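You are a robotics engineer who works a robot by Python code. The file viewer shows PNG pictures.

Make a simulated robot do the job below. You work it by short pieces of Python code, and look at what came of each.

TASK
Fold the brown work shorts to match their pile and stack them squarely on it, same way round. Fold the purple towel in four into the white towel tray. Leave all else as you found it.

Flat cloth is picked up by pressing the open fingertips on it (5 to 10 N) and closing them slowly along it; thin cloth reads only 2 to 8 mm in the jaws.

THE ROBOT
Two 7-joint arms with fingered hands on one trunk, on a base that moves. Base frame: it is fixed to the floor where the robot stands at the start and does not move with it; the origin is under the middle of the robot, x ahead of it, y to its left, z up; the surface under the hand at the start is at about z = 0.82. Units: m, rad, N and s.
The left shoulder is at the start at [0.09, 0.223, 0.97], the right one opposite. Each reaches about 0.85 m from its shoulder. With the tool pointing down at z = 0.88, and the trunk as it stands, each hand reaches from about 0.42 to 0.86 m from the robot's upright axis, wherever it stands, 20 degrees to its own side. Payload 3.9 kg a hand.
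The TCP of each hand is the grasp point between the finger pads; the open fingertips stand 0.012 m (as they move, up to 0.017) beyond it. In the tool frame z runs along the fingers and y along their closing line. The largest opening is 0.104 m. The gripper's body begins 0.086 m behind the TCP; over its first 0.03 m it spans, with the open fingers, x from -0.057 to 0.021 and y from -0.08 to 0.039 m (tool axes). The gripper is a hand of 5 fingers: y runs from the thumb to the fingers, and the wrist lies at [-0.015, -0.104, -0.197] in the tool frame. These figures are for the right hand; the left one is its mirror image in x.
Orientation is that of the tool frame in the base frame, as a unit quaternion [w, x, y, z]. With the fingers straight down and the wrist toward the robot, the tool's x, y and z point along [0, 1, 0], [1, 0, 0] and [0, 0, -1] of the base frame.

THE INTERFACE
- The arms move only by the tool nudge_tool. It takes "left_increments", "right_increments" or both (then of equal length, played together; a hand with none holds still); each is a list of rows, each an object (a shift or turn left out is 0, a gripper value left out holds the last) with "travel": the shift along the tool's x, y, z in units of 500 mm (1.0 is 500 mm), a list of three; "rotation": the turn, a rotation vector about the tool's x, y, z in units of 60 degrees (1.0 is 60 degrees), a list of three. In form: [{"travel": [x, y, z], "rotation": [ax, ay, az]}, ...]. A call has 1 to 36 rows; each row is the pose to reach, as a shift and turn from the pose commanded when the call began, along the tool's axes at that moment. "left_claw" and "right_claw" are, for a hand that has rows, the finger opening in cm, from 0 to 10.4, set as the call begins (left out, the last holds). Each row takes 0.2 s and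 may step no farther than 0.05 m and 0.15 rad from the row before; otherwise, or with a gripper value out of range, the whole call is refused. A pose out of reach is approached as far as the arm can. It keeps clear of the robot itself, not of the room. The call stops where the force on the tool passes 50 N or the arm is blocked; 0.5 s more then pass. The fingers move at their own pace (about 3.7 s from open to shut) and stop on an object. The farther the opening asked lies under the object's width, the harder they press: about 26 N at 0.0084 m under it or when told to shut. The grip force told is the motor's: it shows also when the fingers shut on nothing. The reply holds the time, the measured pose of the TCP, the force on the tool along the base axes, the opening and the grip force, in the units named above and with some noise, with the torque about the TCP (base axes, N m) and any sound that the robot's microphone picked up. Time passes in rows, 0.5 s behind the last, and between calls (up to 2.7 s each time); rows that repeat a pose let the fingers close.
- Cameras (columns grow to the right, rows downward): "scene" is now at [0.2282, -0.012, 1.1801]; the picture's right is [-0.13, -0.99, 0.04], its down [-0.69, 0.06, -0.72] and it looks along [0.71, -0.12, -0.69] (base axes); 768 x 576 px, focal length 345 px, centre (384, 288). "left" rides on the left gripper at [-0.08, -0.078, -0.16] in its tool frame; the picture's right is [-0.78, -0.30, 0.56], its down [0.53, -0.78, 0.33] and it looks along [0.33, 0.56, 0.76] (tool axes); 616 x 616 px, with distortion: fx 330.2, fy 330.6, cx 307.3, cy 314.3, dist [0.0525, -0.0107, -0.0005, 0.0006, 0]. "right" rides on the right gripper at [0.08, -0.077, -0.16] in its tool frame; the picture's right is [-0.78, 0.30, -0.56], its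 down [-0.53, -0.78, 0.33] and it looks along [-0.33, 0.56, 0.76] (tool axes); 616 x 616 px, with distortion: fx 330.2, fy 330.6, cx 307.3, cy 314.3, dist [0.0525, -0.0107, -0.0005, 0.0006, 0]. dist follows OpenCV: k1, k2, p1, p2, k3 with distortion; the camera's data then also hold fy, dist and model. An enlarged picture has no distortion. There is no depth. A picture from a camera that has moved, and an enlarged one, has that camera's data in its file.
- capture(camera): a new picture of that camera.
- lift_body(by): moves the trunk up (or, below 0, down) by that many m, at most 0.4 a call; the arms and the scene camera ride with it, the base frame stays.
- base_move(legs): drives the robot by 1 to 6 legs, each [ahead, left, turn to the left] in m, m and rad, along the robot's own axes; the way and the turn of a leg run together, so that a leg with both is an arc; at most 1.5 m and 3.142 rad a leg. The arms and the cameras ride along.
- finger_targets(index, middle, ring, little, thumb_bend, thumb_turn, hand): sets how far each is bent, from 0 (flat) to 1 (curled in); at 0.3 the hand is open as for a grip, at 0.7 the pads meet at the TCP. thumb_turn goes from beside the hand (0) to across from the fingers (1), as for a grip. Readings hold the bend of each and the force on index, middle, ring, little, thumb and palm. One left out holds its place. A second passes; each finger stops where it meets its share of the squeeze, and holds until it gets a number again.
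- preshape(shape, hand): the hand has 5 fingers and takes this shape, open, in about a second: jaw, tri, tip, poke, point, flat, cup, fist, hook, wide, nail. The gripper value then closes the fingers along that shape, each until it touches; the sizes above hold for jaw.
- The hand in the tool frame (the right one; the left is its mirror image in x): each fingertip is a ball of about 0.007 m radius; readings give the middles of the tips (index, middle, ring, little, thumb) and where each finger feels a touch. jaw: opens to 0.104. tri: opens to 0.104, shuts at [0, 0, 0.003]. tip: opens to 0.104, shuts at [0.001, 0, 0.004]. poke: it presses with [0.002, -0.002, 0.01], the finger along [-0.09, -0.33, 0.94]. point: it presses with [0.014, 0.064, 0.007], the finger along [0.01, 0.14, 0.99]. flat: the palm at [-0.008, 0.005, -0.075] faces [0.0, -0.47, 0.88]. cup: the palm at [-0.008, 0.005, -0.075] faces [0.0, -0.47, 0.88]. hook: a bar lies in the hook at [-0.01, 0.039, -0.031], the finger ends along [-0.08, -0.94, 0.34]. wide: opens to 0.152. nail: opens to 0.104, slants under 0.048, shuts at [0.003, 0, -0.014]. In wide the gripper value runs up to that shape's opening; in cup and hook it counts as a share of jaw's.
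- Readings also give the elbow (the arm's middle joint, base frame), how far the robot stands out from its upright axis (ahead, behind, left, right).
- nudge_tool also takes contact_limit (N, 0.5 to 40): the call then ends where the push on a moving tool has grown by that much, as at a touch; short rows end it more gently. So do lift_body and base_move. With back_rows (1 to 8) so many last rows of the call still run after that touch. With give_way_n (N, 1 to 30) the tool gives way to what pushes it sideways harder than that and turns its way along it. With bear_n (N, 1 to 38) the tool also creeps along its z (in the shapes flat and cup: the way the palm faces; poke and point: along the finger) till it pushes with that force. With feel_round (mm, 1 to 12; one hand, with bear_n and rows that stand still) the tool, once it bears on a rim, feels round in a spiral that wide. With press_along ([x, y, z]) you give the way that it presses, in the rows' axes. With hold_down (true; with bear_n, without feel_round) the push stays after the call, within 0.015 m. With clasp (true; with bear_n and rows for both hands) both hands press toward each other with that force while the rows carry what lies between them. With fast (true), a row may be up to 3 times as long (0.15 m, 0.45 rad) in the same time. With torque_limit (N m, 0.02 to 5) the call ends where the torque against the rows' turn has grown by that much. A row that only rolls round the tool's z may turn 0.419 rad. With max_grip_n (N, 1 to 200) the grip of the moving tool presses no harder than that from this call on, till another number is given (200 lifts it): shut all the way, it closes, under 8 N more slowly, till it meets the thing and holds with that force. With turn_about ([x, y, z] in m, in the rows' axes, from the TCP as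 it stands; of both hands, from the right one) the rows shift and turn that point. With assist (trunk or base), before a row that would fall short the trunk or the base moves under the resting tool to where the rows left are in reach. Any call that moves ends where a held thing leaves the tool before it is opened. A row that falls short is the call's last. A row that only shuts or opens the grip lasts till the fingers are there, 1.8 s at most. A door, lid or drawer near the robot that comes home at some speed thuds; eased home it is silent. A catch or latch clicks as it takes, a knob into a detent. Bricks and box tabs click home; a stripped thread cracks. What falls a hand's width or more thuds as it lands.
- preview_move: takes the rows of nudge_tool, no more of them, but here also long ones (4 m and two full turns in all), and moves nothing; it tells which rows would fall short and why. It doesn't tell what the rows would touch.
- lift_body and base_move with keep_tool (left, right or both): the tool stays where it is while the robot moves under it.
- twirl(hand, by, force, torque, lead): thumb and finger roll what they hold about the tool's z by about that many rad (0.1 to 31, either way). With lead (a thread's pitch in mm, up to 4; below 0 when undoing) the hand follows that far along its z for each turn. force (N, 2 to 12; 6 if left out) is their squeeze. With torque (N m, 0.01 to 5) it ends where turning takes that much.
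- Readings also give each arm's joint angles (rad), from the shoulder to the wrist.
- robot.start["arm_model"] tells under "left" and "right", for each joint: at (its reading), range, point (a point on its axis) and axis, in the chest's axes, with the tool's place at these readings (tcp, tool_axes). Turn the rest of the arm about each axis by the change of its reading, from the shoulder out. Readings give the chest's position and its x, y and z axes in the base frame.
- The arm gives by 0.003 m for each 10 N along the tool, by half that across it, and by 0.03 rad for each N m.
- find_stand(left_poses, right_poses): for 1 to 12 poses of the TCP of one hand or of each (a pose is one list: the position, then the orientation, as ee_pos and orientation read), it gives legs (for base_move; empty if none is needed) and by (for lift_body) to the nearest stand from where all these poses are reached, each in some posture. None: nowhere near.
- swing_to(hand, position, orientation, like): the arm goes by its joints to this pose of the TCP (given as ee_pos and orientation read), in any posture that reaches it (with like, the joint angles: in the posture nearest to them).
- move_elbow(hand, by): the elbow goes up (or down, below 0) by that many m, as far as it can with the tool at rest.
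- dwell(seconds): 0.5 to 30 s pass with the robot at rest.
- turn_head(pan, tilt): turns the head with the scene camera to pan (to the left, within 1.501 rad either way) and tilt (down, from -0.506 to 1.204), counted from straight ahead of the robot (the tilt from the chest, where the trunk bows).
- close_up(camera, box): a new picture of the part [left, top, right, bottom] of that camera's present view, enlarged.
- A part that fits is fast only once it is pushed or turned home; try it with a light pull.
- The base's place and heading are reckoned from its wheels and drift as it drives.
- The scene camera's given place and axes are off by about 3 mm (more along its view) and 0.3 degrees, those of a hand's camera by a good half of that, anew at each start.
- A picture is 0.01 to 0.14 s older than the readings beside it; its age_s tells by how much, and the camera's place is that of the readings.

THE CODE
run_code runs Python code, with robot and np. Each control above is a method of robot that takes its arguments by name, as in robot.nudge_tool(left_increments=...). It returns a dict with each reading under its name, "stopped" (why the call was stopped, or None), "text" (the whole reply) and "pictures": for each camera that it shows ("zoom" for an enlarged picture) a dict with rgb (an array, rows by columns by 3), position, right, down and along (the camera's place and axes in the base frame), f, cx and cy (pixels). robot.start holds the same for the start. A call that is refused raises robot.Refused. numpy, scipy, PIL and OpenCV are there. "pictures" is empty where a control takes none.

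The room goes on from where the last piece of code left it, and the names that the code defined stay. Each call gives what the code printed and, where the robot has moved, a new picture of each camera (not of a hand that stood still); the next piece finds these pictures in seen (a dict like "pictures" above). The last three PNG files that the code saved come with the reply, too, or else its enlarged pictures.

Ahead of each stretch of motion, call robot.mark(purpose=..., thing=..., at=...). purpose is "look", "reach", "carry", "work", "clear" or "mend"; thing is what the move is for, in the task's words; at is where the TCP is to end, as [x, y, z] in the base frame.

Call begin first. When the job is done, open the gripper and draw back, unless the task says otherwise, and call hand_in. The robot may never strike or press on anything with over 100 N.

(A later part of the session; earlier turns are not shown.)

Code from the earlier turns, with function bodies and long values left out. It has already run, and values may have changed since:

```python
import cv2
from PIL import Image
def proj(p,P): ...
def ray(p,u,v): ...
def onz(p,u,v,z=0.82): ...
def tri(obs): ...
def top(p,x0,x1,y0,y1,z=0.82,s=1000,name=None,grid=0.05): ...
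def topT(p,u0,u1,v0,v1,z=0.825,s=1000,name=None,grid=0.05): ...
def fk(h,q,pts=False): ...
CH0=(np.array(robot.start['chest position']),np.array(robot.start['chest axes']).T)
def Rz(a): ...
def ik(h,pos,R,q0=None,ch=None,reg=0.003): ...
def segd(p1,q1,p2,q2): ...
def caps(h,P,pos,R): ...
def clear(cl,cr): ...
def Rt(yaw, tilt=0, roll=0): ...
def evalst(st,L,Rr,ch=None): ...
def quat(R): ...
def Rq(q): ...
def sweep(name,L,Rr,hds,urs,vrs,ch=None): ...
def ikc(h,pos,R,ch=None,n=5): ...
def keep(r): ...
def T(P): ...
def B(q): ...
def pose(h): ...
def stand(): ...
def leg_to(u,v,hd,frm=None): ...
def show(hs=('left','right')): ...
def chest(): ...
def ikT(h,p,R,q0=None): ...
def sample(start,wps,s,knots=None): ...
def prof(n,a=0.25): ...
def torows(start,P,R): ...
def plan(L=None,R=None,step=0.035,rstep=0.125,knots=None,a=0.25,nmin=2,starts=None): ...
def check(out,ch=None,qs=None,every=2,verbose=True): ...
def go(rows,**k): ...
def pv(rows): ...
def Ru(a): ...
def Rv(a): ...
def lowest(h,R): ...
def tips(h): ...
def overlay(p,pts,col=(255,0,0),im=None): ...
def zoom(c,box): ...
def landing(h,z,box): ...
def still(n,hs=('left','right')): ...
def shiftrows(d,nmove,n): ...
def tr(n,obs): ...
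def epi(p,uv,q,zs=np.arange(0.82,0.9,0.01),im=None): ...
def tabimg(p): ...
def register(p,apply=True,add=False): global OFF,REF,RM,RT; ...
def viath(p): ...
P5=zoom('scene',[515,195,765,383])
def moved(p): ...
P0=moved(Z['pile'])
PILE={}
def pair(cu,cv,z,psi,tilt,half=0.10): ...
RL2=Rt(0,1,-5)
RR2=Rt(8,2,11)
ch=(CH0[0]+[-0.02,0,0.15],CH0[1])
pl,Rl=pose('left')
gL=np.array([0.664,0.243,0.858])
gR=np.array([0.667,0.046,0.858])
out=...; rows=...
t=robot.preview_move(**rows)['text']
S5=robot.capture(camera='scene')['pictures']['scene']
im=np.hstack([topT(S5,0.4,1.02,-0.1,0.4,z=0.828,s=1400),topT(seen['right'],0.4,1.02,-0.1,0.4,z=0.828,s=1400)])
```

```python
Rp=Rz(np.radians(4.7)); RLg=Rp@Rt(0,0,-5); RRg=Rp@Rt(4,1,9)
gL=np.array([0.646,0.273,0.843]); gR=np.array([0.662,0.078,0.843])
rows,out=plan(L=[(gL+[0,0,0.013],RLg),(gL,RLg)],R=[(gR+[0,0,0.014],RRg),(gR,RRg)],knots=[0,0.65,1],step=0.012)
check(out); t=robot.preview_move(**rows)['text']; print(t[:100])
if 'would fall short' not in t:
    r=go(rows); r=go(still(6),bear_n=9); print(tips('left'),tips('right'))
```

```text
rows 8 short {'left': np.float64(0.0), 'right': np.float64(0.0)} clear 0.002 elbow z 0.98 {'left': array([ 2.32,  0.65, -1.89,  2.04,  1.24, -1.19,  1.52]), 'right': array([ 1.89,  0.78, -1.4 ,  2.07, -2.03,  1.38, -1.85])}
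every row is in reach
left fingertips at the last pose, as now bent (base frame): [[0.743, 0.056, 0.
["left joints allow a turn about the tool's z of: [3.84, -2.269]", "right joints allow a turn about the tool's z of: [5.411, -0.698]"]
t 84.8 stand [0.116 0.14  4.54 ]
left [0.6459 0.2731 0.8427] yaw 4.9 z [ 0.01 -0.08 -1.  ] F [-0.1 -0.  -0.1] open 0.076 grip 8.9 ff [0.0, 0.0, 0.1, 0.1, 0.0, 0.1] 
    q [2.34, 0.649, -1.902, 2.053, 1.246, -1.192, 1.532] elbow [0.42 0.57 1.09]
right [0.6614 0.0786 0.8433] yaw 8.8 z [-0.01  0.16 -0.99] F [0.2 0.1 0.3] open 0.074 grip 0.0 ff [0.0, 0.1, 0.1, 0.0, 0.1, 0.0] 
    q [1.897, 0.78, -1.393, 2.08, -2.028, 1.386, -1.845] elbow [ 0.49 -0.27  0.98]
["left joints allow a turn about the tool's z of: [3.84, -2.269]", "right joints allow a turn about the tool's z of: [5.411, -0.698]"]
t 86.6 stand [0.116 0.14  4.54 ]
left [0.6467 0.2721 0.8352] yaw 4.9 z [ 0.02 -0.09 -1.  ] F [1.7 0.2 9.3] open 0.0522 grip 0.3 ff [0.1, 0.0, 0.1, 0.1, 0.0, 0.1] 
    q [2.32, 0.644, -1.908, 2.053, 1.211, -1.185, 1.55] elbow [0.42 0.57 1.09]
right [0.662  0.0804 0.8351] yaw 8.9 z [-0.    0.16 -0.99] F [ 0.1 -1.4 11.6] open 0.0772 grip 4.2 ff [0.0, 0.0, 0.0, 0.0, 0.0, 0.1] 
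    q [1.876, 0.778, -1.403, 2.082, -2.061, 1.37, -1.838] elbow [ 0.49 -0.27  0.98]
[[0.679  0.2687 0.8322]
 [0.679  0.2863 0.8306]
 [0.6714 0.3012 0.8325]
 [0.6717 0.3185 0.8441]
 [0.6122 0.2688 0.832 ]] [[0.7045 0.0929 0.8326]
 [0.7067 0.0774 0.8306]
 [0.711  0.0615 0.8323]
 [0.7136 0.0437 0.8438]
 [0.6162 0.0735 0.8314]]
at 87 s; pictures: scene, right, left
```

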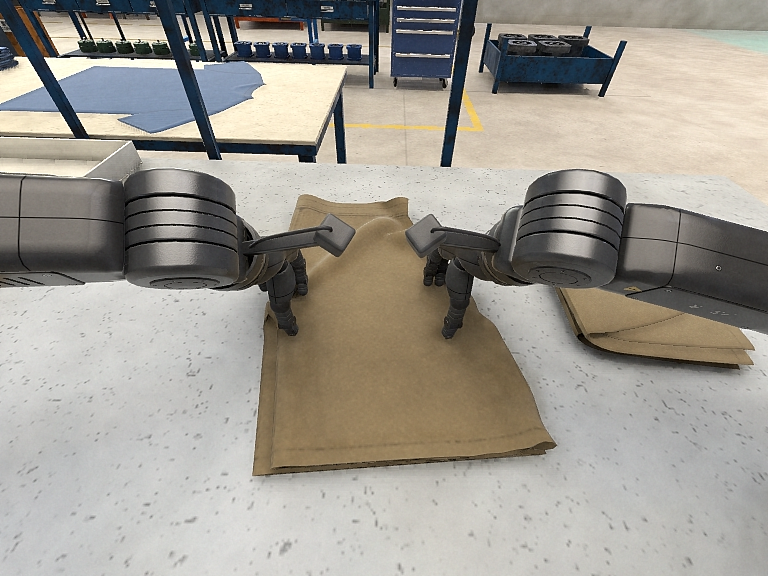

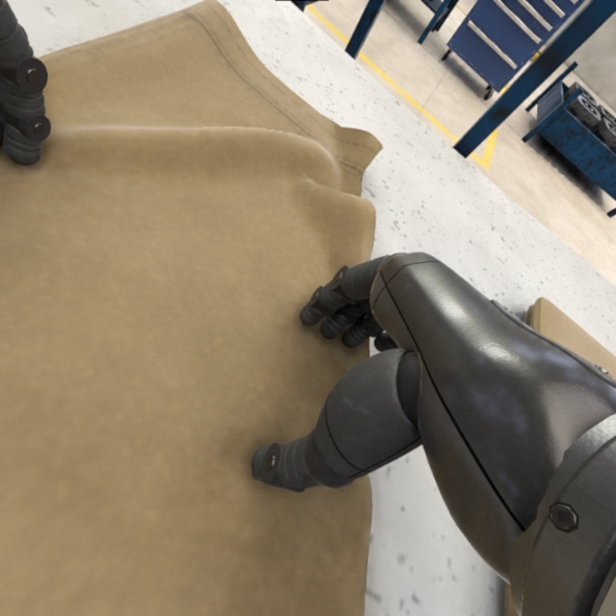

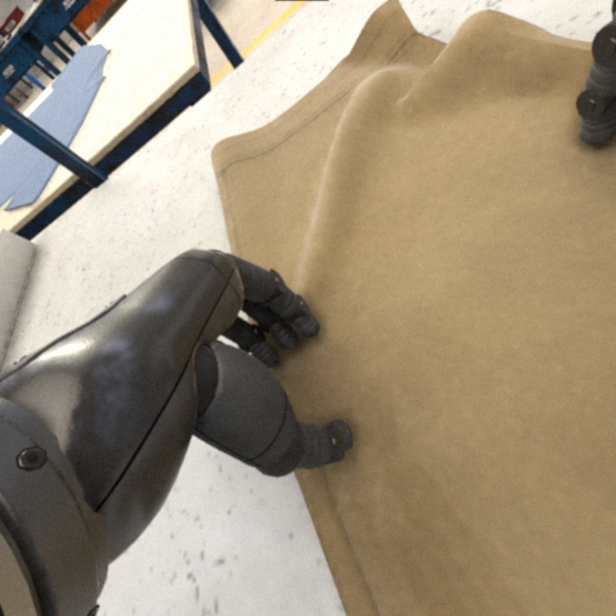

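```python
robot.mark(purpose='work',thing='brown work shorts',at=B(pose('left')[0]).tolist())
r=go(still(16),bear_n=9,left_claw=0,right_claw=0)
a=zoom('left',[200,250,460,510]); b=zoom('right',[170,270,430,530]); c=zoom('scene',[220,230,540,470])
Image.fromarray(np.hstack([a['rgb'],b['rgb']])).save('a.png'); Image.fromarray(c['rgb']).save('b.png')
```

```text
["left joints allow a turn about the tool's z of: [3.84, -2.269]", "right joints allow a turn about the tool's z of: [5.411, -0.698]"]
t 90.5 stand [0.116 0.14  4.54 ]
left [0.6472 0.2725 0.8366] yaw 4.7 z [ 0.02 -0.09 -1.  ] F [1.8 0.2 9.1] open 0.0067 grip 26.0 ff [0.0, 0.0, 0.0, 0.0, 0.0, 0.0] 
    q [2.32, 0.646, -1.904, 2.053, 1.215, -1.187, 1.546] elbow [0.42 0.57 1.09]
right [0.662  0.0817 0.8361] yaw 9.0 z [ 0.    0.16 -0.99] F [2.7 1.2 9.1] open 0.0063 grip 26.3 ff [0.0, 0.0, 0.1, 0.1, 0.0, 0.1] 
    q [1.878, 0.777, -1.401, 2.084, -2.061, 1.372, -1.836] elbow [ 0.49 -0.27  0.98]
at 91 s; pictures: scene, right, left, a.png, b.png
```

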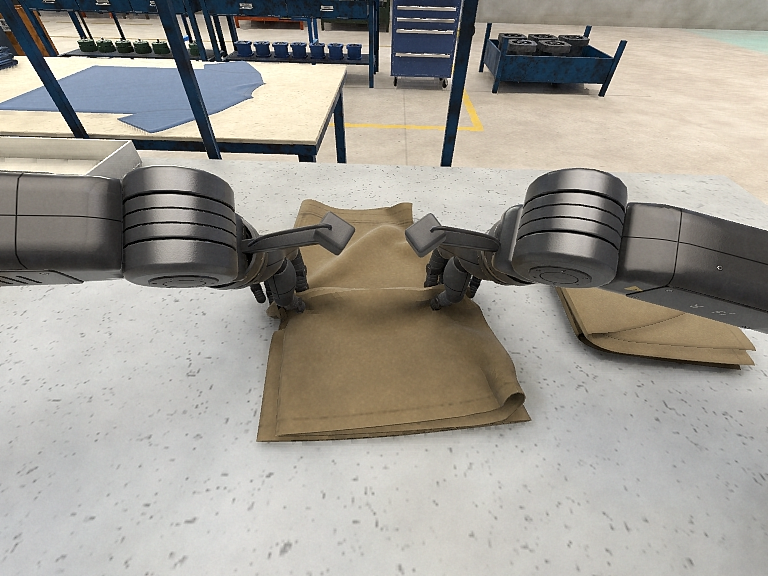

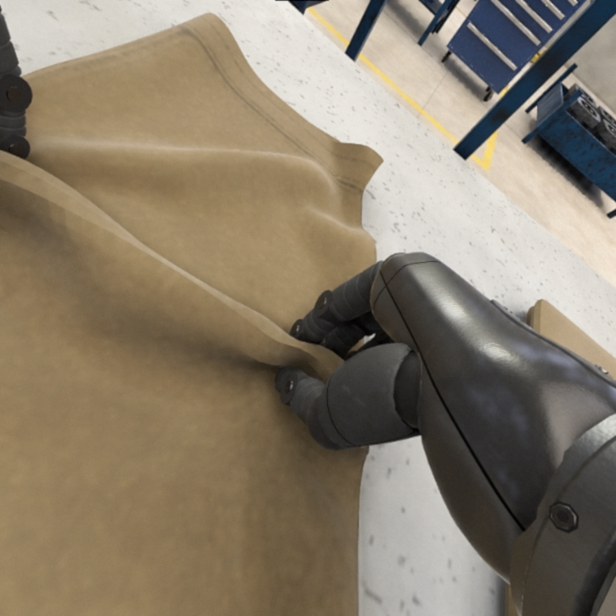

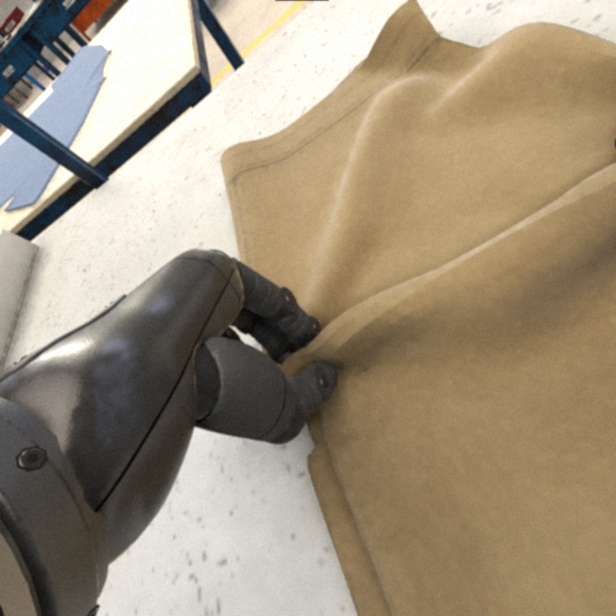

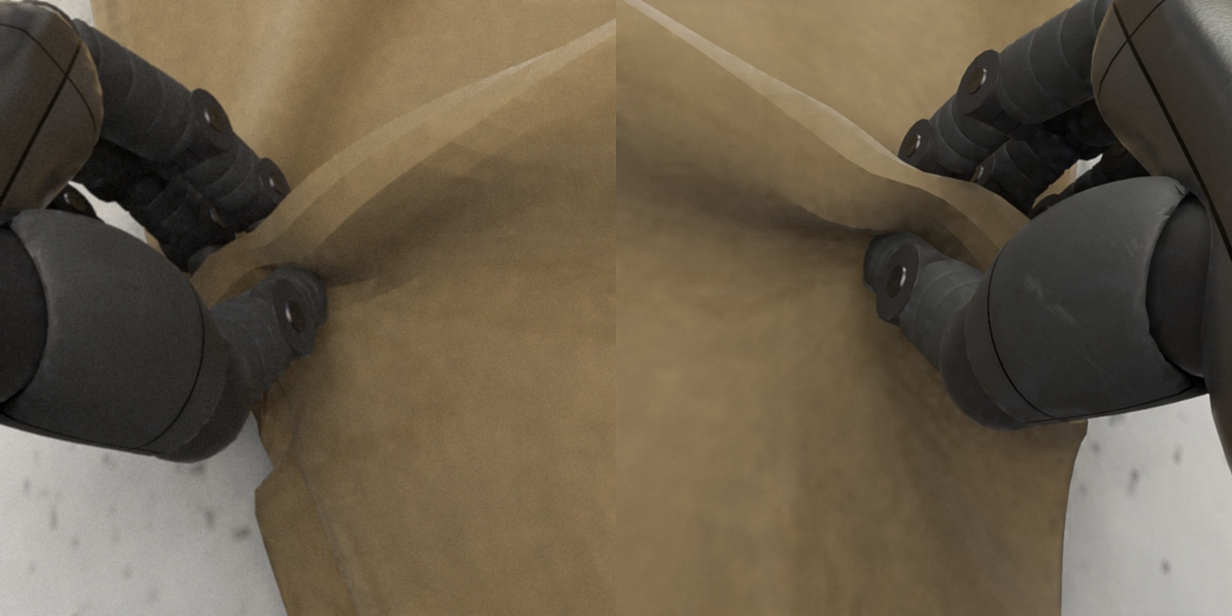

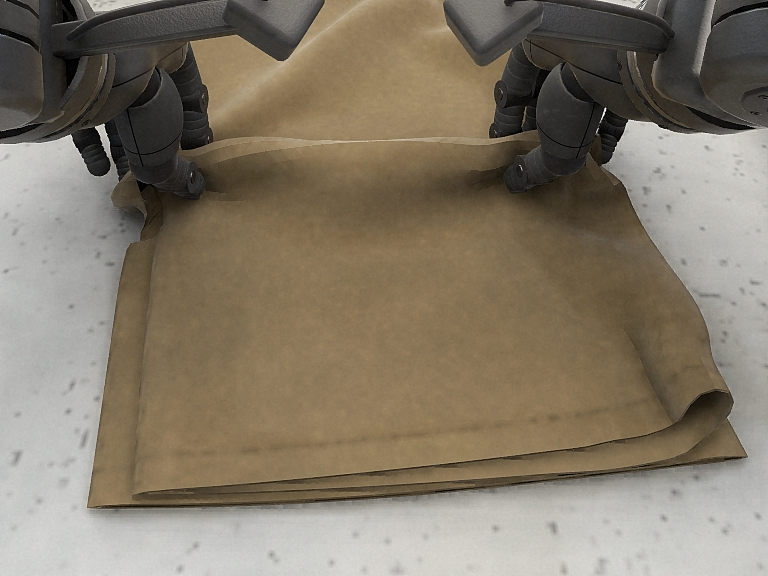

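```python
pl,Rl=pose('left'); pr,Rr=pose('right')
robot.mark(purpose='carry',thing='brown work shorts',at=B([0.847,-0.1,0.875]).tolist())
rows,out=plan(L=[(pl+[0,0,0.155],Rl)],R=[(pr+[0,0,0.155],Rr)],step=0.02)
r=go(rows)
```

```text
["left joints allow a turn about the tool's z of: [2.618, -2.094]", "right joints allow a turn about the tool's z of: [2.269, -0.873]"]
t 93.3 stand [0.116 0.14  4.54 ]
left [0.6467 0.2729 0.9869] yaw 4.9 z [ 0.01 -0.09 -1.  ] F [-0.4 -0.7 -1. ] open 0.0065 grip 26.2 ff [0.1, 0.0, 0.0, 0.0, 0.1, 0.0] 
    q [2.538, 0.62, -1.721, 1.838, 1.581, -1.374, 1.271] elbow [0.39 0.56 1.14]
right [0.6627 0.0808 0.9861] yaw 8.8 z [-0.01  0.16 -0.99] F [ 0.5  0.3 -1. ] open 0.005 grip 25.9 ff [0.0, 0.0, 0.0, 0.1, 0.0, 0.1] 
    q [2.145, 0.682, -1.236, 1.871, -1.747, 1.588, -1.983] elbow [ 0.49 -0.25  1.05]
at 93 s; pictures: scene, right, left
```

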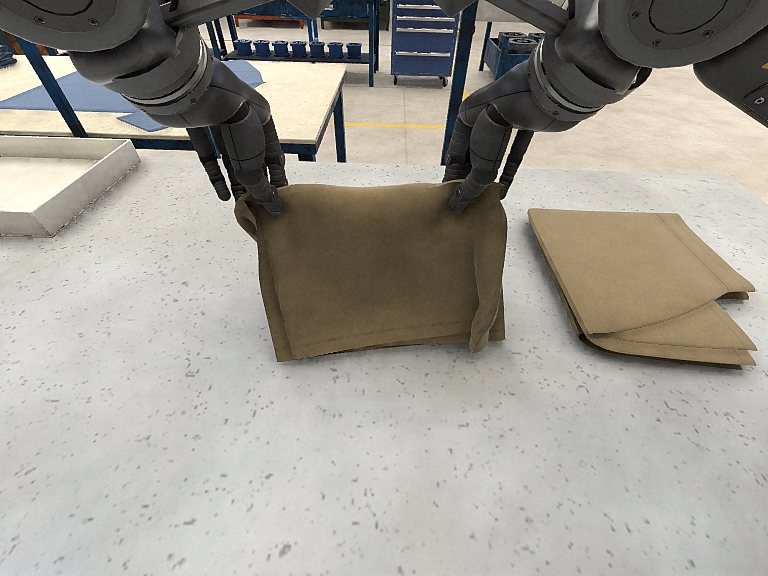

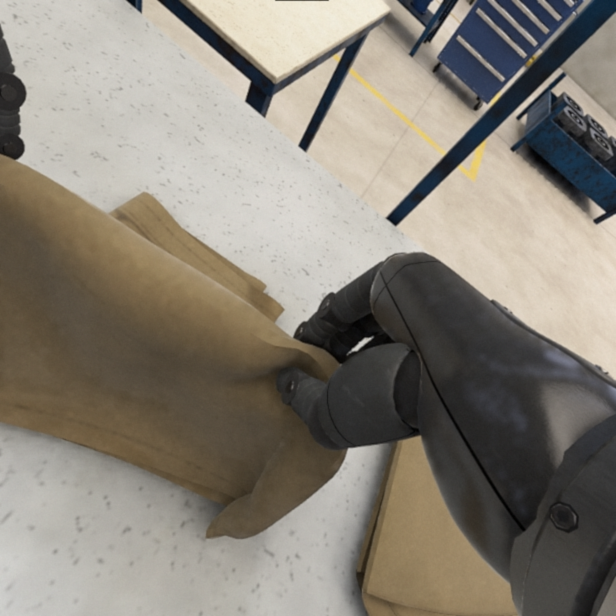

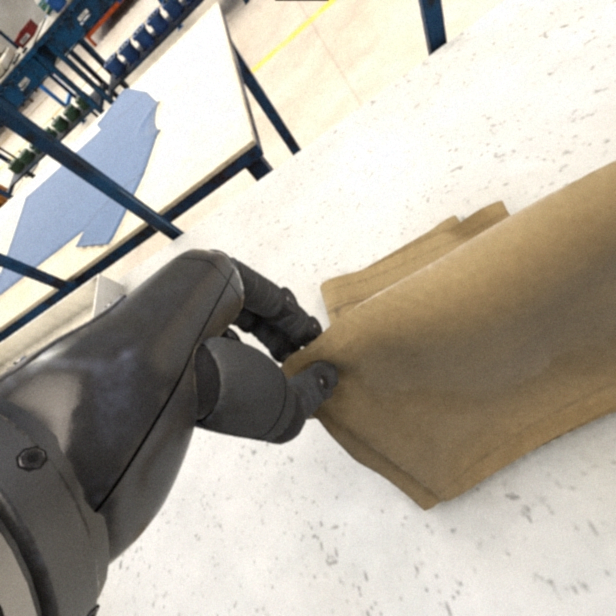

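```python
r=keep(robot.lift_body(by=0.13)); show(); print(r['chest position'],r['chest axes'],r['trunk travel left (down, up)'],r['stands out']); print(chest())
a=zoom('scene',[200,150,560,420]); b=robot.capture(camera='left')['pictures']['left']; c=robot.capture(camera='right')['pictures']['right']
Image.fromarray(a['rgb']).save('a.png')
```

```text
t 96.0 stand [0.116 0.14  4.54 ]
left [0.648  0.2724 1.1148] yaw 4.9 z [ 0.01 -0.09 -1.  ] F [ 0.  -0.7 -1. ] open 0.0063 grip 25.9 ff [0.0, 0.1, 0.0, 0.1, 0.1, 0.0] 
    q [1.822, 0.518, -1.168, 1.669, 1.199, -1.688, 1.091] elbow [0.41 0.53 1.17]
right [0.6643 0.081  1.114 ] yaw 8.9 z [-0.01  0.16 -0.99] F [ 0.2  0.4 -1.4] open 0.005 grip 26.3 ff [0.0, 0.0, 0.0, 0.1, 0.0, 0.1] 
    q [1.852, 0.618, -1.227, 1.696, -1.843, 1.531, -2.11] elbow [ 0.45 -0.23  1.18]
[0.1537, 0.0985, 1.1211] [[0.9727, -0.2139, -0.09], [0.2148, 0.9767, 0.0002], [0.0879, -0.0195, 0.9959]] [-0.237, 0.155] [0.59, 0.4, 0.44, 0.47]
(array([0.1152, 0.1388, 1.1211]), array([[ 0.9928, -0.0797,  0.0898],
       [ 0.0794,  0.9969,  0.007 ],
       [-0.09  ,  0.0002,  0.9959]]))
at 96 s; pictures: scene, right, left, a.png
```

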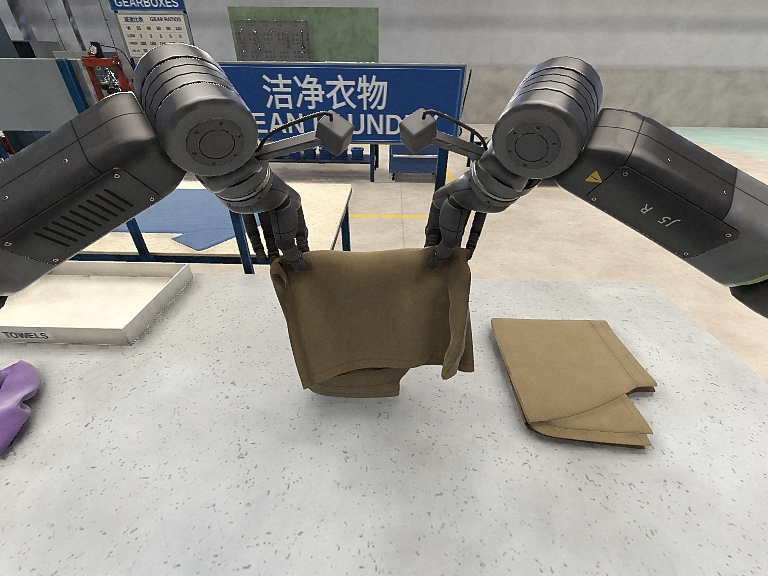

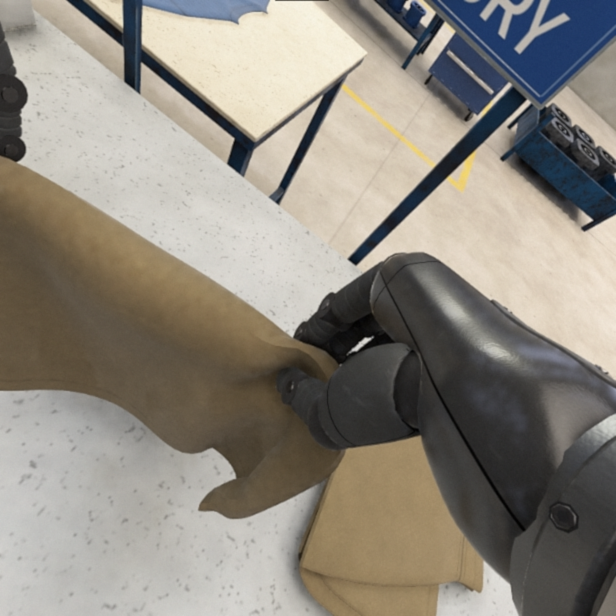

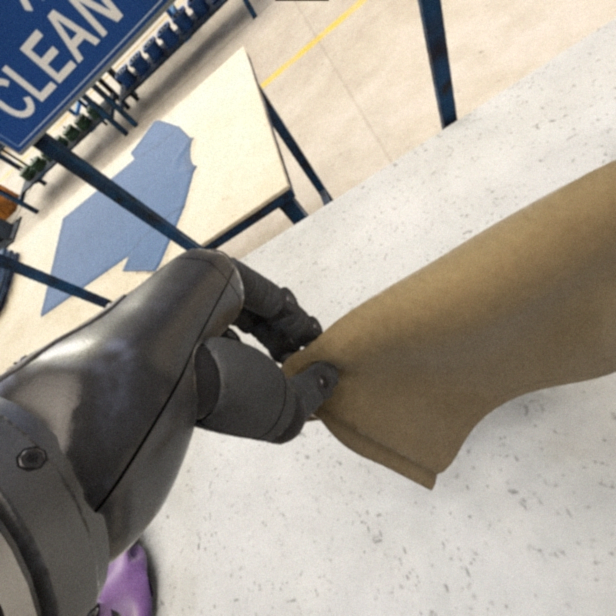

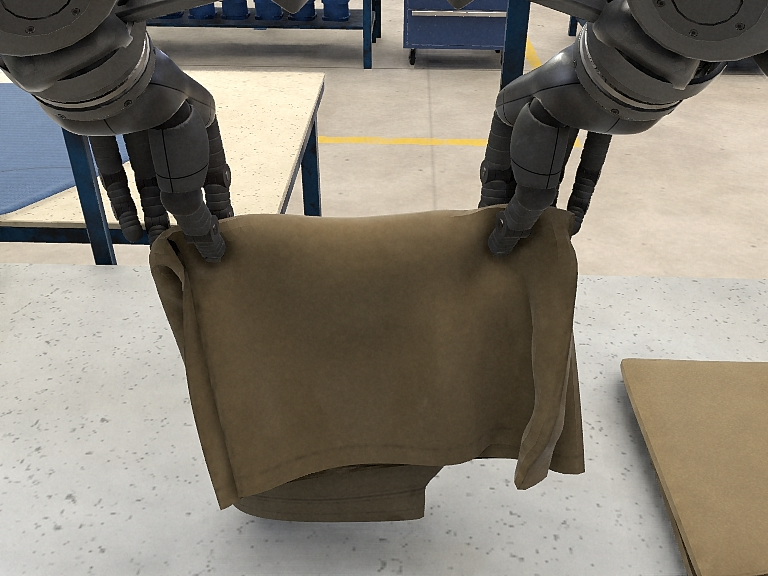

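```python
def chest_rel():
    c,Rc=chest(); u,v,h=stand(); Rb=Rz(np.radians(h)); return (Rb.T@(c-[u,v,0]),Rb.T@Rc)
CH1=chest_rel(); print(CH1)
pl,Rl=pose('left'); pr,Rr=pose('right'); c0=(pl+pr)/2; d=pl-pr; psi0=np.degrees(np.arctan2(-d[0],d[1])); half=np.linalg.norm(d[:2])/2; print(c0,psi0,half)
RL2=Rz(np.radians(-psi0))@Rl; RR2=Rz(np.radians(-psi0))@Rr
def pair(cu,cv,z,psi,tilt):
    Rp=Rz(np.radians(psi)); c=np.array([cu,cv,z]); Tl=Rv(-tilt)
    return (c+Rp@[0,half,0],Rp@Tl@RL2),(c+Rp@[0,-half,0],Rp@Tl@RR2)
for nm,a_,vrs in (('A',(0.739,-0.45,1.11,-90,30),(-0.3,-0.25,-0.2,-0.15,-0.1,-0.05)),('B',(0.739,-0.38,0.97,-90,30),(-0.25,-0.2,-0.15,-0.1,-0.05,0)),('C',(0.739,-0.11,0.875,-90,45),(0.1,0.15,0.2,0.25,0.3,0.35))):
    sweep(nm,*pair(*a_),(-25,-35),(0.22,),vrs,CH1)
```

```text
(array([-0.0005, -0.0007,  1.1211]), array([[ 0.9959, -0.0005,  0.09  ],
       [ 0.0005,  1.    , -0.0001],
       [-0.09  ,  0.0002,  0.9959]]))
[0.6562 0.1767 1.1144] 4.891191650183546 0.0960271836512974
A -25 0.22  | -0.30:   0   4   -1 | -0.25:   0   0   -1 | -0.20:   0   0   -1 | -0.15:   0   0   -1 | -0.10:   4   0   -1 | -0.05:  37   0   -1
A -35 0.22  | -0.30:   0  47   -1 | -0.25:   0   2   -1 | -0.20:   0   0   -1 | -0.15:   0   0   -1 | -0.10:   0   0   -1 | -0.05:   0   0   -1
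B -25 0.22  | -0.25:   0  42   -1 | -0.20:   0   0   -1 | -0.15:   0   0   -1 | -0.10:   0   0   -1 | -0.05:   0   0   -1 | 0.00:  14   0   -1
B -35 0.22  | -0.25:   0  88   -1 | -0.20:   0  41   -1 | -0.15:   0   0   -1 | -0.10:   0   0   -1 | -0.05:   0   0   -1 | 0.00:   0   0   -1
C -25 0.22  | 0.10:   0  53   -1 | 0.15:   0   7   -1 | 0.20:   0   0   -1 | 0.25:  13   0   -1 | 0.30:  45   0   -1 | 0.35:  80   0   -1
C -35 0.22  | 0.10:   0  93   -1 | 0.15:   0  47   -1 | 0.20:   0   1   -1 | 0.25:   0   0   -1 | 0.30:   2   0   -1 | 0.35:  36   0   -1
at 96 s; pictures: none, as the robot has not moved
```

```python
def torel(g,st_from,st_to):
    M=Rz(np.radians(st_to[2]-st_from[2])); return (M@(g[0]-[st_from[0],st_from[1],0])+[st_to[0],st_to[1],0],M@g[1])
SA=(0.22,-0.09,-27); s0=stand()
A=pair(0.675,-0.49,1.125,-90,30); Arel=[torel(g,SA,s0) for g in A]
cA=(Arel[0][0]+Arel[1][0])/2; psiA=-90+s0[2]-SA[2]; print(cA,psiA)
wl,wr=[],[]
for t in np.linspace(0,1,7)[1:]:
    c=c0+t*(cA-c0); g=pair(c[0],c[1],c[2],psi0+t*(psiA-psi0),30*t); wl.append(g[0]); wr.append(g[1])
rows,out=plan(L=wl,R=wr,step=0.02,rstep=0.085); q=check(out)
def chest_at(st,CH):
    Rb=Rz(np.radians(st[2])); return (Rb@CH[0]+[st[0],st[1],0],Rb@CH[1])
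M_=pair(0.675,-0.45,1.01,-90,30); Bp=pair(0.739,-0.41,0.93,-90,33)
r2,o2=plan(L=[M_[0],Bp[0]],R=[M_[1],Bp[1]],starts={'left':A[0],'right':A[1]}); q=check(o2,ch=chest_at(SA,CH1),qs=q)
SC=(0.22,0.17,-27); C1=[torel(g,SA,SC) for g in Bp]; C2=pair(0.739,-0.125,0.872,-90,45)
r3,o3=plan(L=[C2[0]],R=[C2[1]],starts={'left':C1[0],'right':C1[1]}); q=check(o3,ch=chest_at(SC,CH1),qs=q)
t=robot.preview_move(**rows)['text']; print(t[:400])
```

```text
[0.7127 0.0367 1.125 ] -58.45973723351541
rows 20 short {'left': np.float64(0.0), 'right': np.float64(0.0)} clear -0.002 elbow z 1.12 {'left': array([ 1.66, -0.01, -0.84,  0.65,  1.65, -1.03, -0.62]), 'right': array([ 2.41,  0.37, -2.03,  1.92, -1.89,  1.98, -0.88])}
rows 10 short {'left': np.float64(0.0), 'right': np.float64(0.0)} clear -0.002 elbow z 1.01 {'left': array([ 1.27,  0.17, -0.73,  0.72,  1.77, -0.98, -1.05]), 'right': array([ 1.98, -0.05, -2.21,  1.66, -1.97,  1.94, -0.51])}
rows 2 short {'left': np.float64(0.0), 'right': np.float64(0.0)} clear -0.002 elbow z 0.95 {'left': array([ 1.07,  0.17, -0.55,  0.7 ,  1.94, -0.98, -1.41]), 'right': array([ 1.85, -0.32, -2.44,  1.48, -1.92,  1.98, -0.4 ])}
every row is in reach
left fingertips at the last pose, as now bent (base frame): [[0.782, -0.164, 1.131], [0.799, -0.157, 1.128], [0.815, -0.147, 1.127], [0.828, -0.139, 1.138], [0.78, -0.147, 1.128]]
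right fingertips at the last pose, as now bent (base frame): [[0.611, -0.208, 1.131], [0.594, -0.211, 1.128], [0.577, -0.213, 1.129], [0.559, -0.212, 1.136], [0.604, -0.192, 1.126]]
at 99 s; pictures: scene
```

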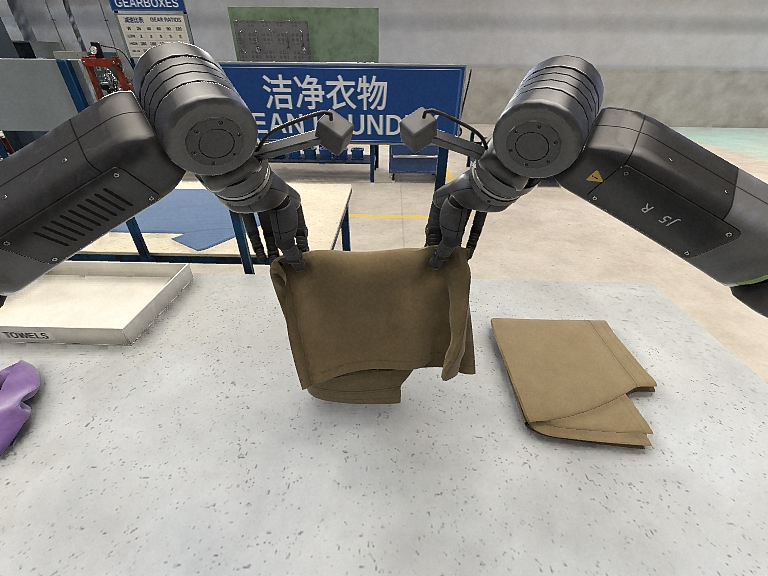

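```python
r=go(rows)
r=keep(robot.base_move(legs=[leg_to(*SA)]))
r=keep(robot.turn_head(pan=0.0,tilt=0.75))
S6=robot.capture(camera='scene')['pictures']['scene']; register(S6,add=True); show()
```

```text
["left joints allow a turn about the tool's z of: [0.175, -1.92]", "right joints allow a turn about the tool's z of: [4.189, -1.745]"]
t 106.1 stand [0.116 0.14  4.54 ]
left [0.7933 0.0873 1.1275] yaw -58.5 z [ 0.19 -0.47 -0.86] F [-0.5 -1.6 -1. ] open 0.0011 grip 25.5 ff [0.0, 0.0, 0.1, 0.0, 0.0, 0.0] 
    q [1.658, 0.005, -0.857, 0.693, 1.66, -1.019, -0.59] elbow [0.46 0.38 1.13]
right [ 0.6294 -0.0137  1.1271] yaw -53.7 z [ 0.4  -0.34 -0.85] F [ 0.4  0.5 -1.1] open 0.0046 grip 25.7 ff [0.0, 0.1, 0.0, 0.1, 0.0, 0.1] 
    q [2.41, 0.38, -2.016, 1.936, -1.901, 1.995, -0.881] elbow [ 0.41 -0.17  1.32]
register: du,dv (mm) [-3.6  4.5] deg 0.64 score 0.52 n 40000
t 110.0 stand [  0.217  -0.085 -26.448]
left [ 0.7688 -0.486   1.1278] yaw -89.8 z [-0.08 -0.5  -0.86] F [-1.6 -0.6 -1.2] open 0.0001 grip 26.0 ff [0.0, 0.0, 0.0, 0.0, 0.0, 0.0] 
    q [1.66, 0.003, -0.855, 0.686, 1.662, -1.023, -0.593] elbow [ 0.64 -0.07  1.13]
right [ 0.577  -0.4874  1.1268] yaw -85.0 z [ 0.16 -0.5  -0.85] F [ 0.5  0.2 -1. ] open 0.0045 grip 25.5 ff [0.1, 0.0, 0.0, 0.1, 0.1, 0.1] 
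    q [2.41, 0.38, -2.018, 1.936, -1.901, 1.995, -0.883] elbow [ 0.31 -0.5   1.32]
at 110 s; pictures: scene, right, left
```

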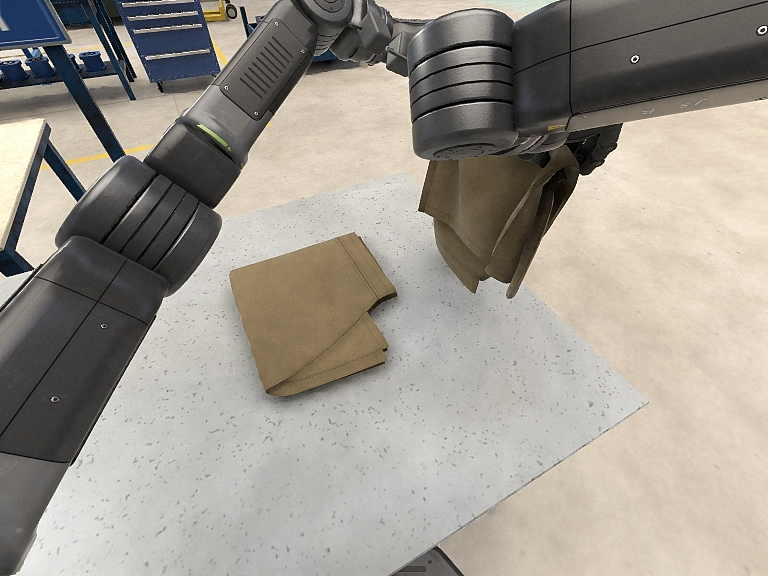

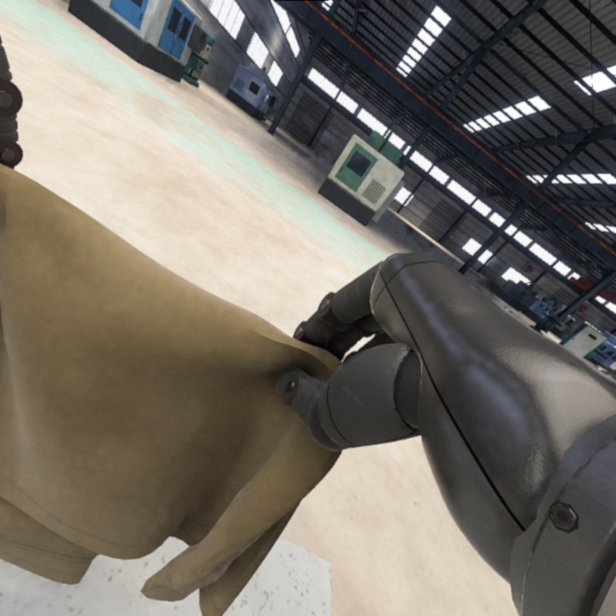

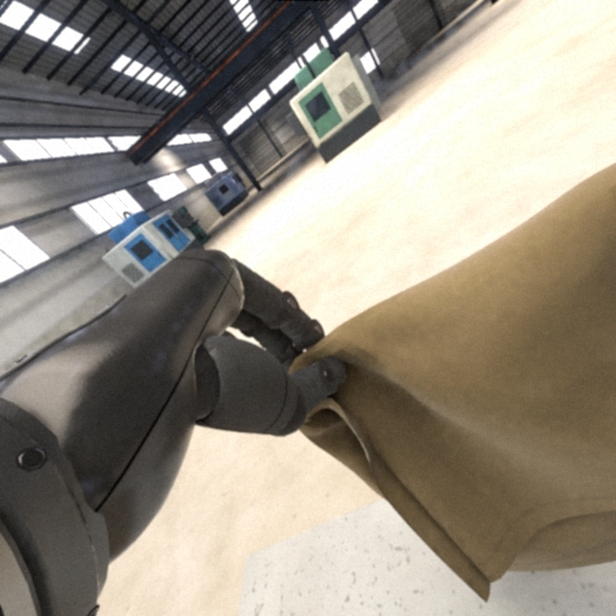

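```python
M_=pair(0.678,-0.45,1.01,-90,30); Bp=pair(0.739,-0.405,0.935,-90,33)
rows,out=plan(L=[M_[0],Bp[0]],R=[M_[1],Bp[1]],step=0.025)
t=robot.preview_move(**rows)['text']; print(t[:200])
if 'would fall short' not in t:
    r=go(rows); Image.fromarray(robot.capture(camera='scene')['pictures']['scene']['rgb']).save('a.png')
    u0,v0,h0=stand()
    r=keep(robot.base_move(legs=[leg_to(u0,v0+0.25,h0)]))
    S7=robot.capture(camera='scene')['pictures']['scene']; register(S7); show()
```

```text
every row is in reach
left fingertips at the last pose, as now bent (base frame): [[0.67, -0.648, 0.938], [0.69, -0.647, 0.934], [0.709, -0.649, 0.933], [0.724, -0.649, 0.943], [0.673, -0.633, 0.933]]
["left joints allow a turn about the tool's z of: [0.175, -2.443]", "right joints allow a turn about the tool's z of: [3.84, -2.094]"]
t 116.8 stand [  0.217  -0.085 -26.448]
left [ 0.8345 -0.4057  0.9351] yaw -90.0 z [-0.09 -0.54 -0.84] F [-2.1 -1.3 -0.6] open 0.0001 grip 26.2 ff [0.0, 0.0, 0.1, 0.0, 0.1, 0.1] 
    q [1.283, 0.175, -0.74, 0.74, 1.763, -0.983, -1.019] elbow [ 0.64 -0.01  1.01]
right [ 0.6433 -0.4049  0.9361] yaw -85.4 z [ 0.16 -0.54 -0.83] F [ 0.2  0.3 -0.1] open 0.0045 grip 25.6 ff [0.0, 0.1, 0.0, 0.0, 0.0, 0.0] 
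    q [1.97, -0.03, -2.152, 1.663, -1.998, 1.997, -0.534] elbow [ 0.44 -0.42  1.2 ]
register: du,dv (mm) [ 1.2 -5. ] deg -0.12 score 0.36 n 40000
t 119.5 stand [  0.221   0.161 -26.74 ]
left [ 0.8403 -0.1533  0.935 ] yaw -90.0 z [-0.09 -0.54 -0.83] F [-2.  -1.3 -0.4] open 0.0001 grip 25.5 ff [0.0, 0.0, 0.0, 0.1, 0.1, 0.0] 
    q [1.278, 0.175, -0.735, 0.742, 1.766, -0.979, -1.028] elbow [0.65 0.25 1.01]
right [ 0.6483 -0.1526  0.9352] yaw -85.4 z [ 0.16 -0.54 -0.83] F [ 0.4 -0.3 -0.4] open 0.0045 grip 26.0 ff [0.0, 0.1, 0.0, 0.0, 0.0, 0.1] 
    q [1.969, -0.031, -2.154, 1.663, -1.998, 1.998, -0.532] elbow [ 0.45 -0.17  1.2 ]
at 120 s; pictures: scene, right, left, a.png
```

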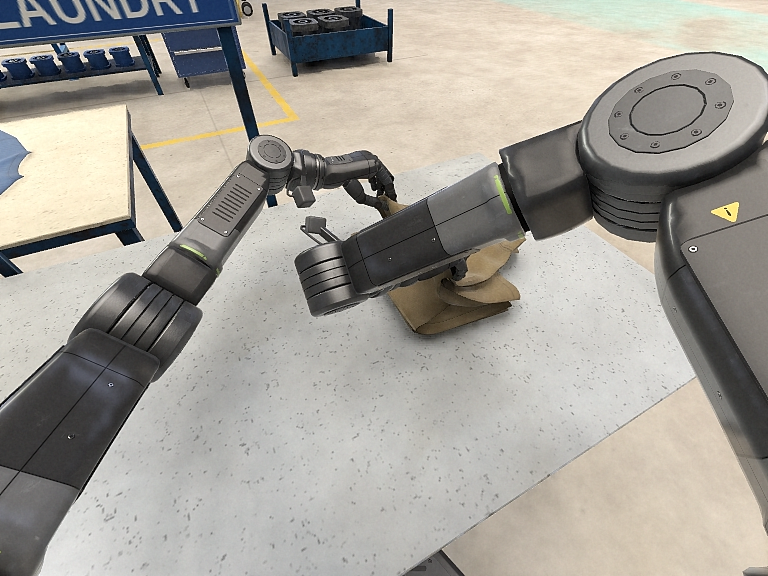

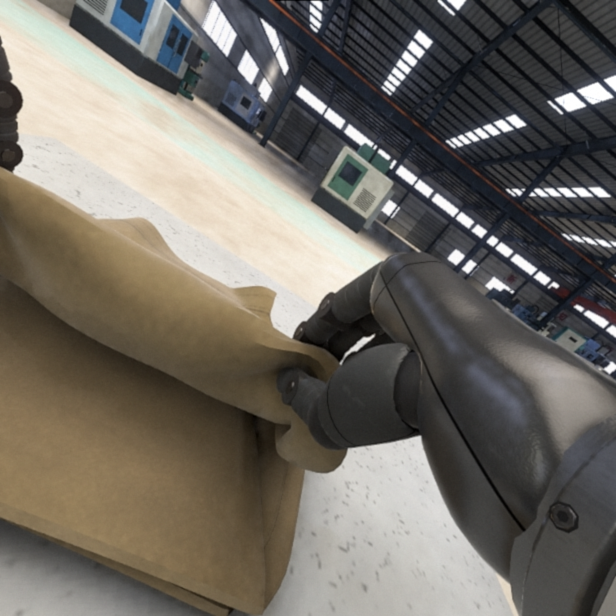

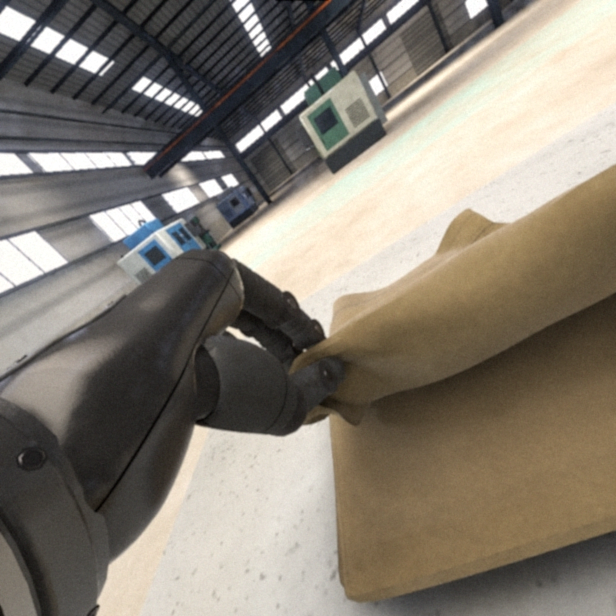

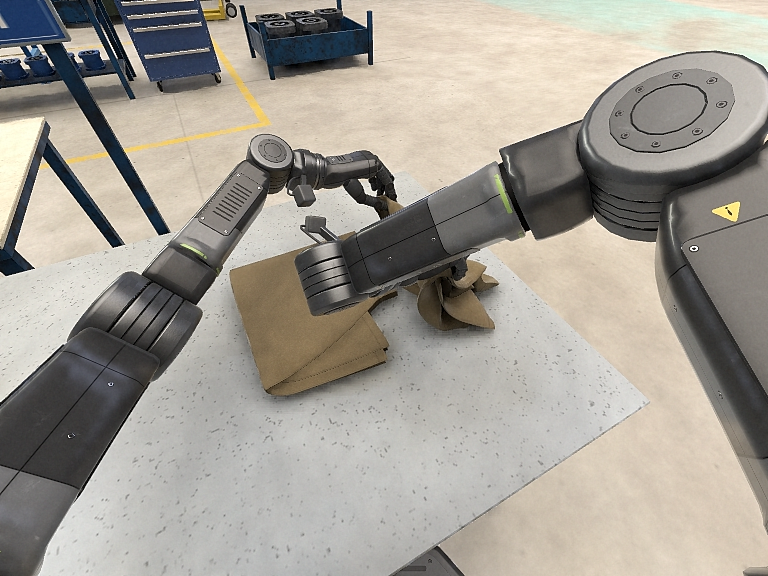

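```python
a=zoom('scene',[370,190,570,340]); Image.fromarray(a['rgb']).save('a.png')
def pile_outline(z=None):
    return np.array([PILE[k] for k in('far fold','far waist','near waist','hem1','hem2','near fold')])
def draw(p,pts,closed=True,im=None,col=(255,0,0)):
    im=np.ascontiguousarray(p['rgb']).copy() if im is None else im
    q=proj(p,B(np.array(pts))).astype(np.int32); cv2.polylines(im,[q],closed,col,1); return im
po=pile_outline()
Image.fromarray(np.hstack([draw(seen['left'],po),draw(seen['right'],po)])).save('b.png')
Image.fromarray(draw(a,po)).save('a.png')
tr('waist far',[(seen['left'],340,297),(seen['right'],135,218)]); tr('waist near',[(seen['left'],468,209),(seen['right'],276,293)])
```

```text
waist far [ 0.8305 -0.3237  0.896 ] [array([1.9, 2.8]), array([ 1.8, -3.3])]
waist near [ 0.6718 -0.3715  0.8885] [array([0.7, 1.1]), array([ 0.6, -1. ])]
at 120 s; pictures: b.png, a.png
```

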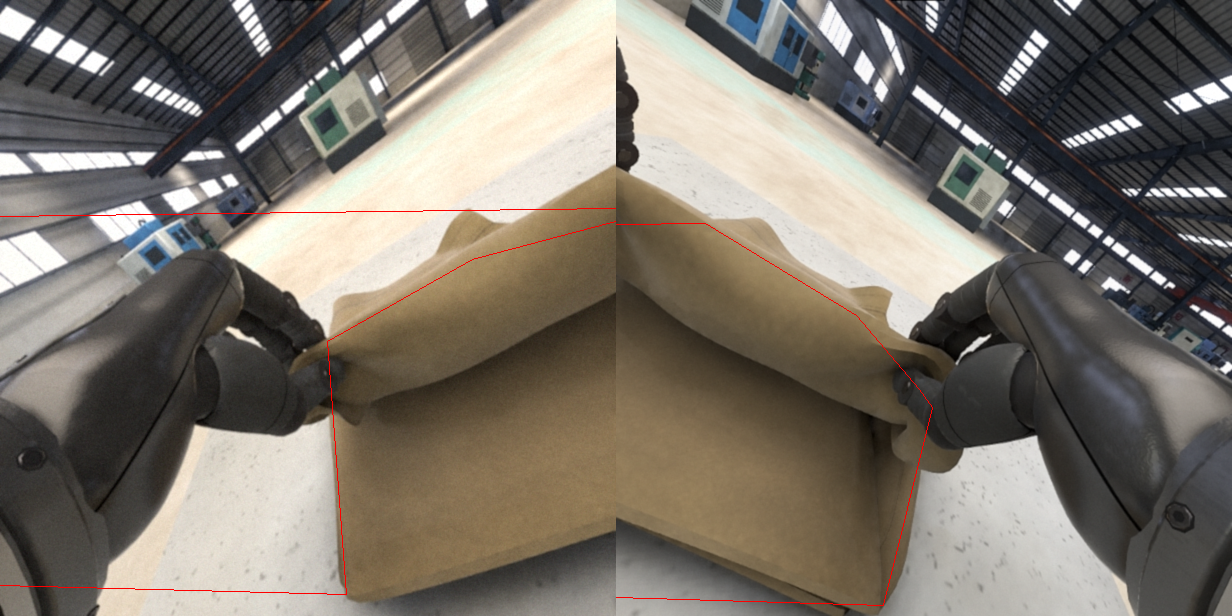

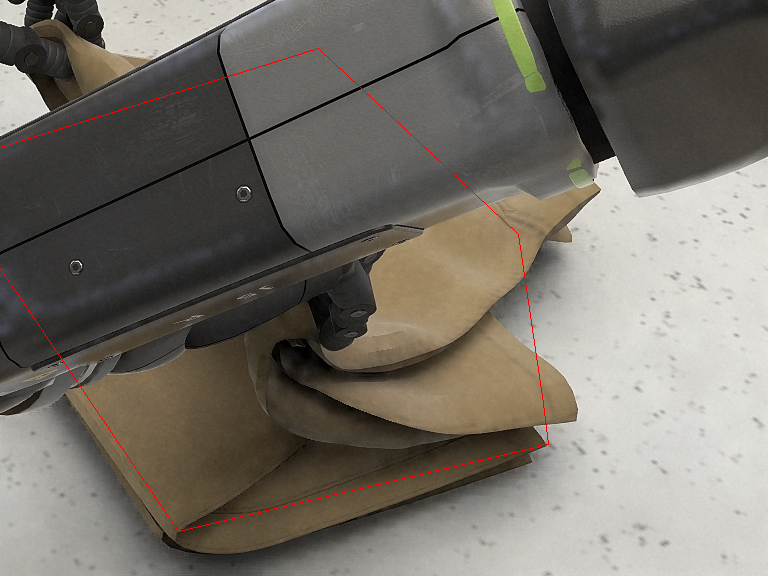

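```python
for tl in (45,40,35):
    C2=pair(0.742,-0.119,0.876,-90,tl)
    rows,out=plan(L=[C2[0]],R=[C2[1]],step=0.012)
    t=robot.preview_move(**rows)['text']; print(tl,t[:250])
    if 'would fall short' not in t:
        r=go(rows); break
a=zoom('scene',[340,190,540,340]); Image.fromarray(draw(a,po)).save('a.png')
```

```text
45 every row is in reach
left fingertips at the last pose, as now bent (base frame): [[0.761, -0.369, 0.881], [0.781, -0.369, 0.876], [0.799, -0.371, 0.874], [0.815, -0.37, 0.883], [0.763, -0.355, 0.874]]
right fingertips at the last pose, as now bent (
["left joints allow a turn about the tool's z of: [0.349, -0.524]", "right joints allow a turn about the tool's z of: [3.665, -2.269]"]
t 121.6 stand [  0.221   0.161 -26.74 ]
left [ 0.8378 -0.1186  0.8762] yaw -90.0 z [-0.09 -0.71 -0.7 ] F [-2.4 -1.4  1. ] open 0.0001 grip 26.2 ff [0.0, 0.0, 0.0, 0.0, 0.1, 0.0] 
    q [1.044, 0.215, -0.553, 0.791, 1.936, -0.974, -1.354] elbow [0.63 0.28 0.94]
right [ 0.6458 -0.1183  0.876 ] yaw -84.2 z [ 0.16 -0.7  -0.7 ] F [ 0.6 -0.5  0.7] open 0.0043 grip 25.5 ff [0.0, 0.1, 0.0, 0.1, 0.0, 0.0] 
    q [1.857, -0.33, -2.407, 1.485, -1.913, 2.011, -0.398] elbow [ 0.48 -0.08  1.16]
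at 122 s; pictures: scene, right, left, a.png
```

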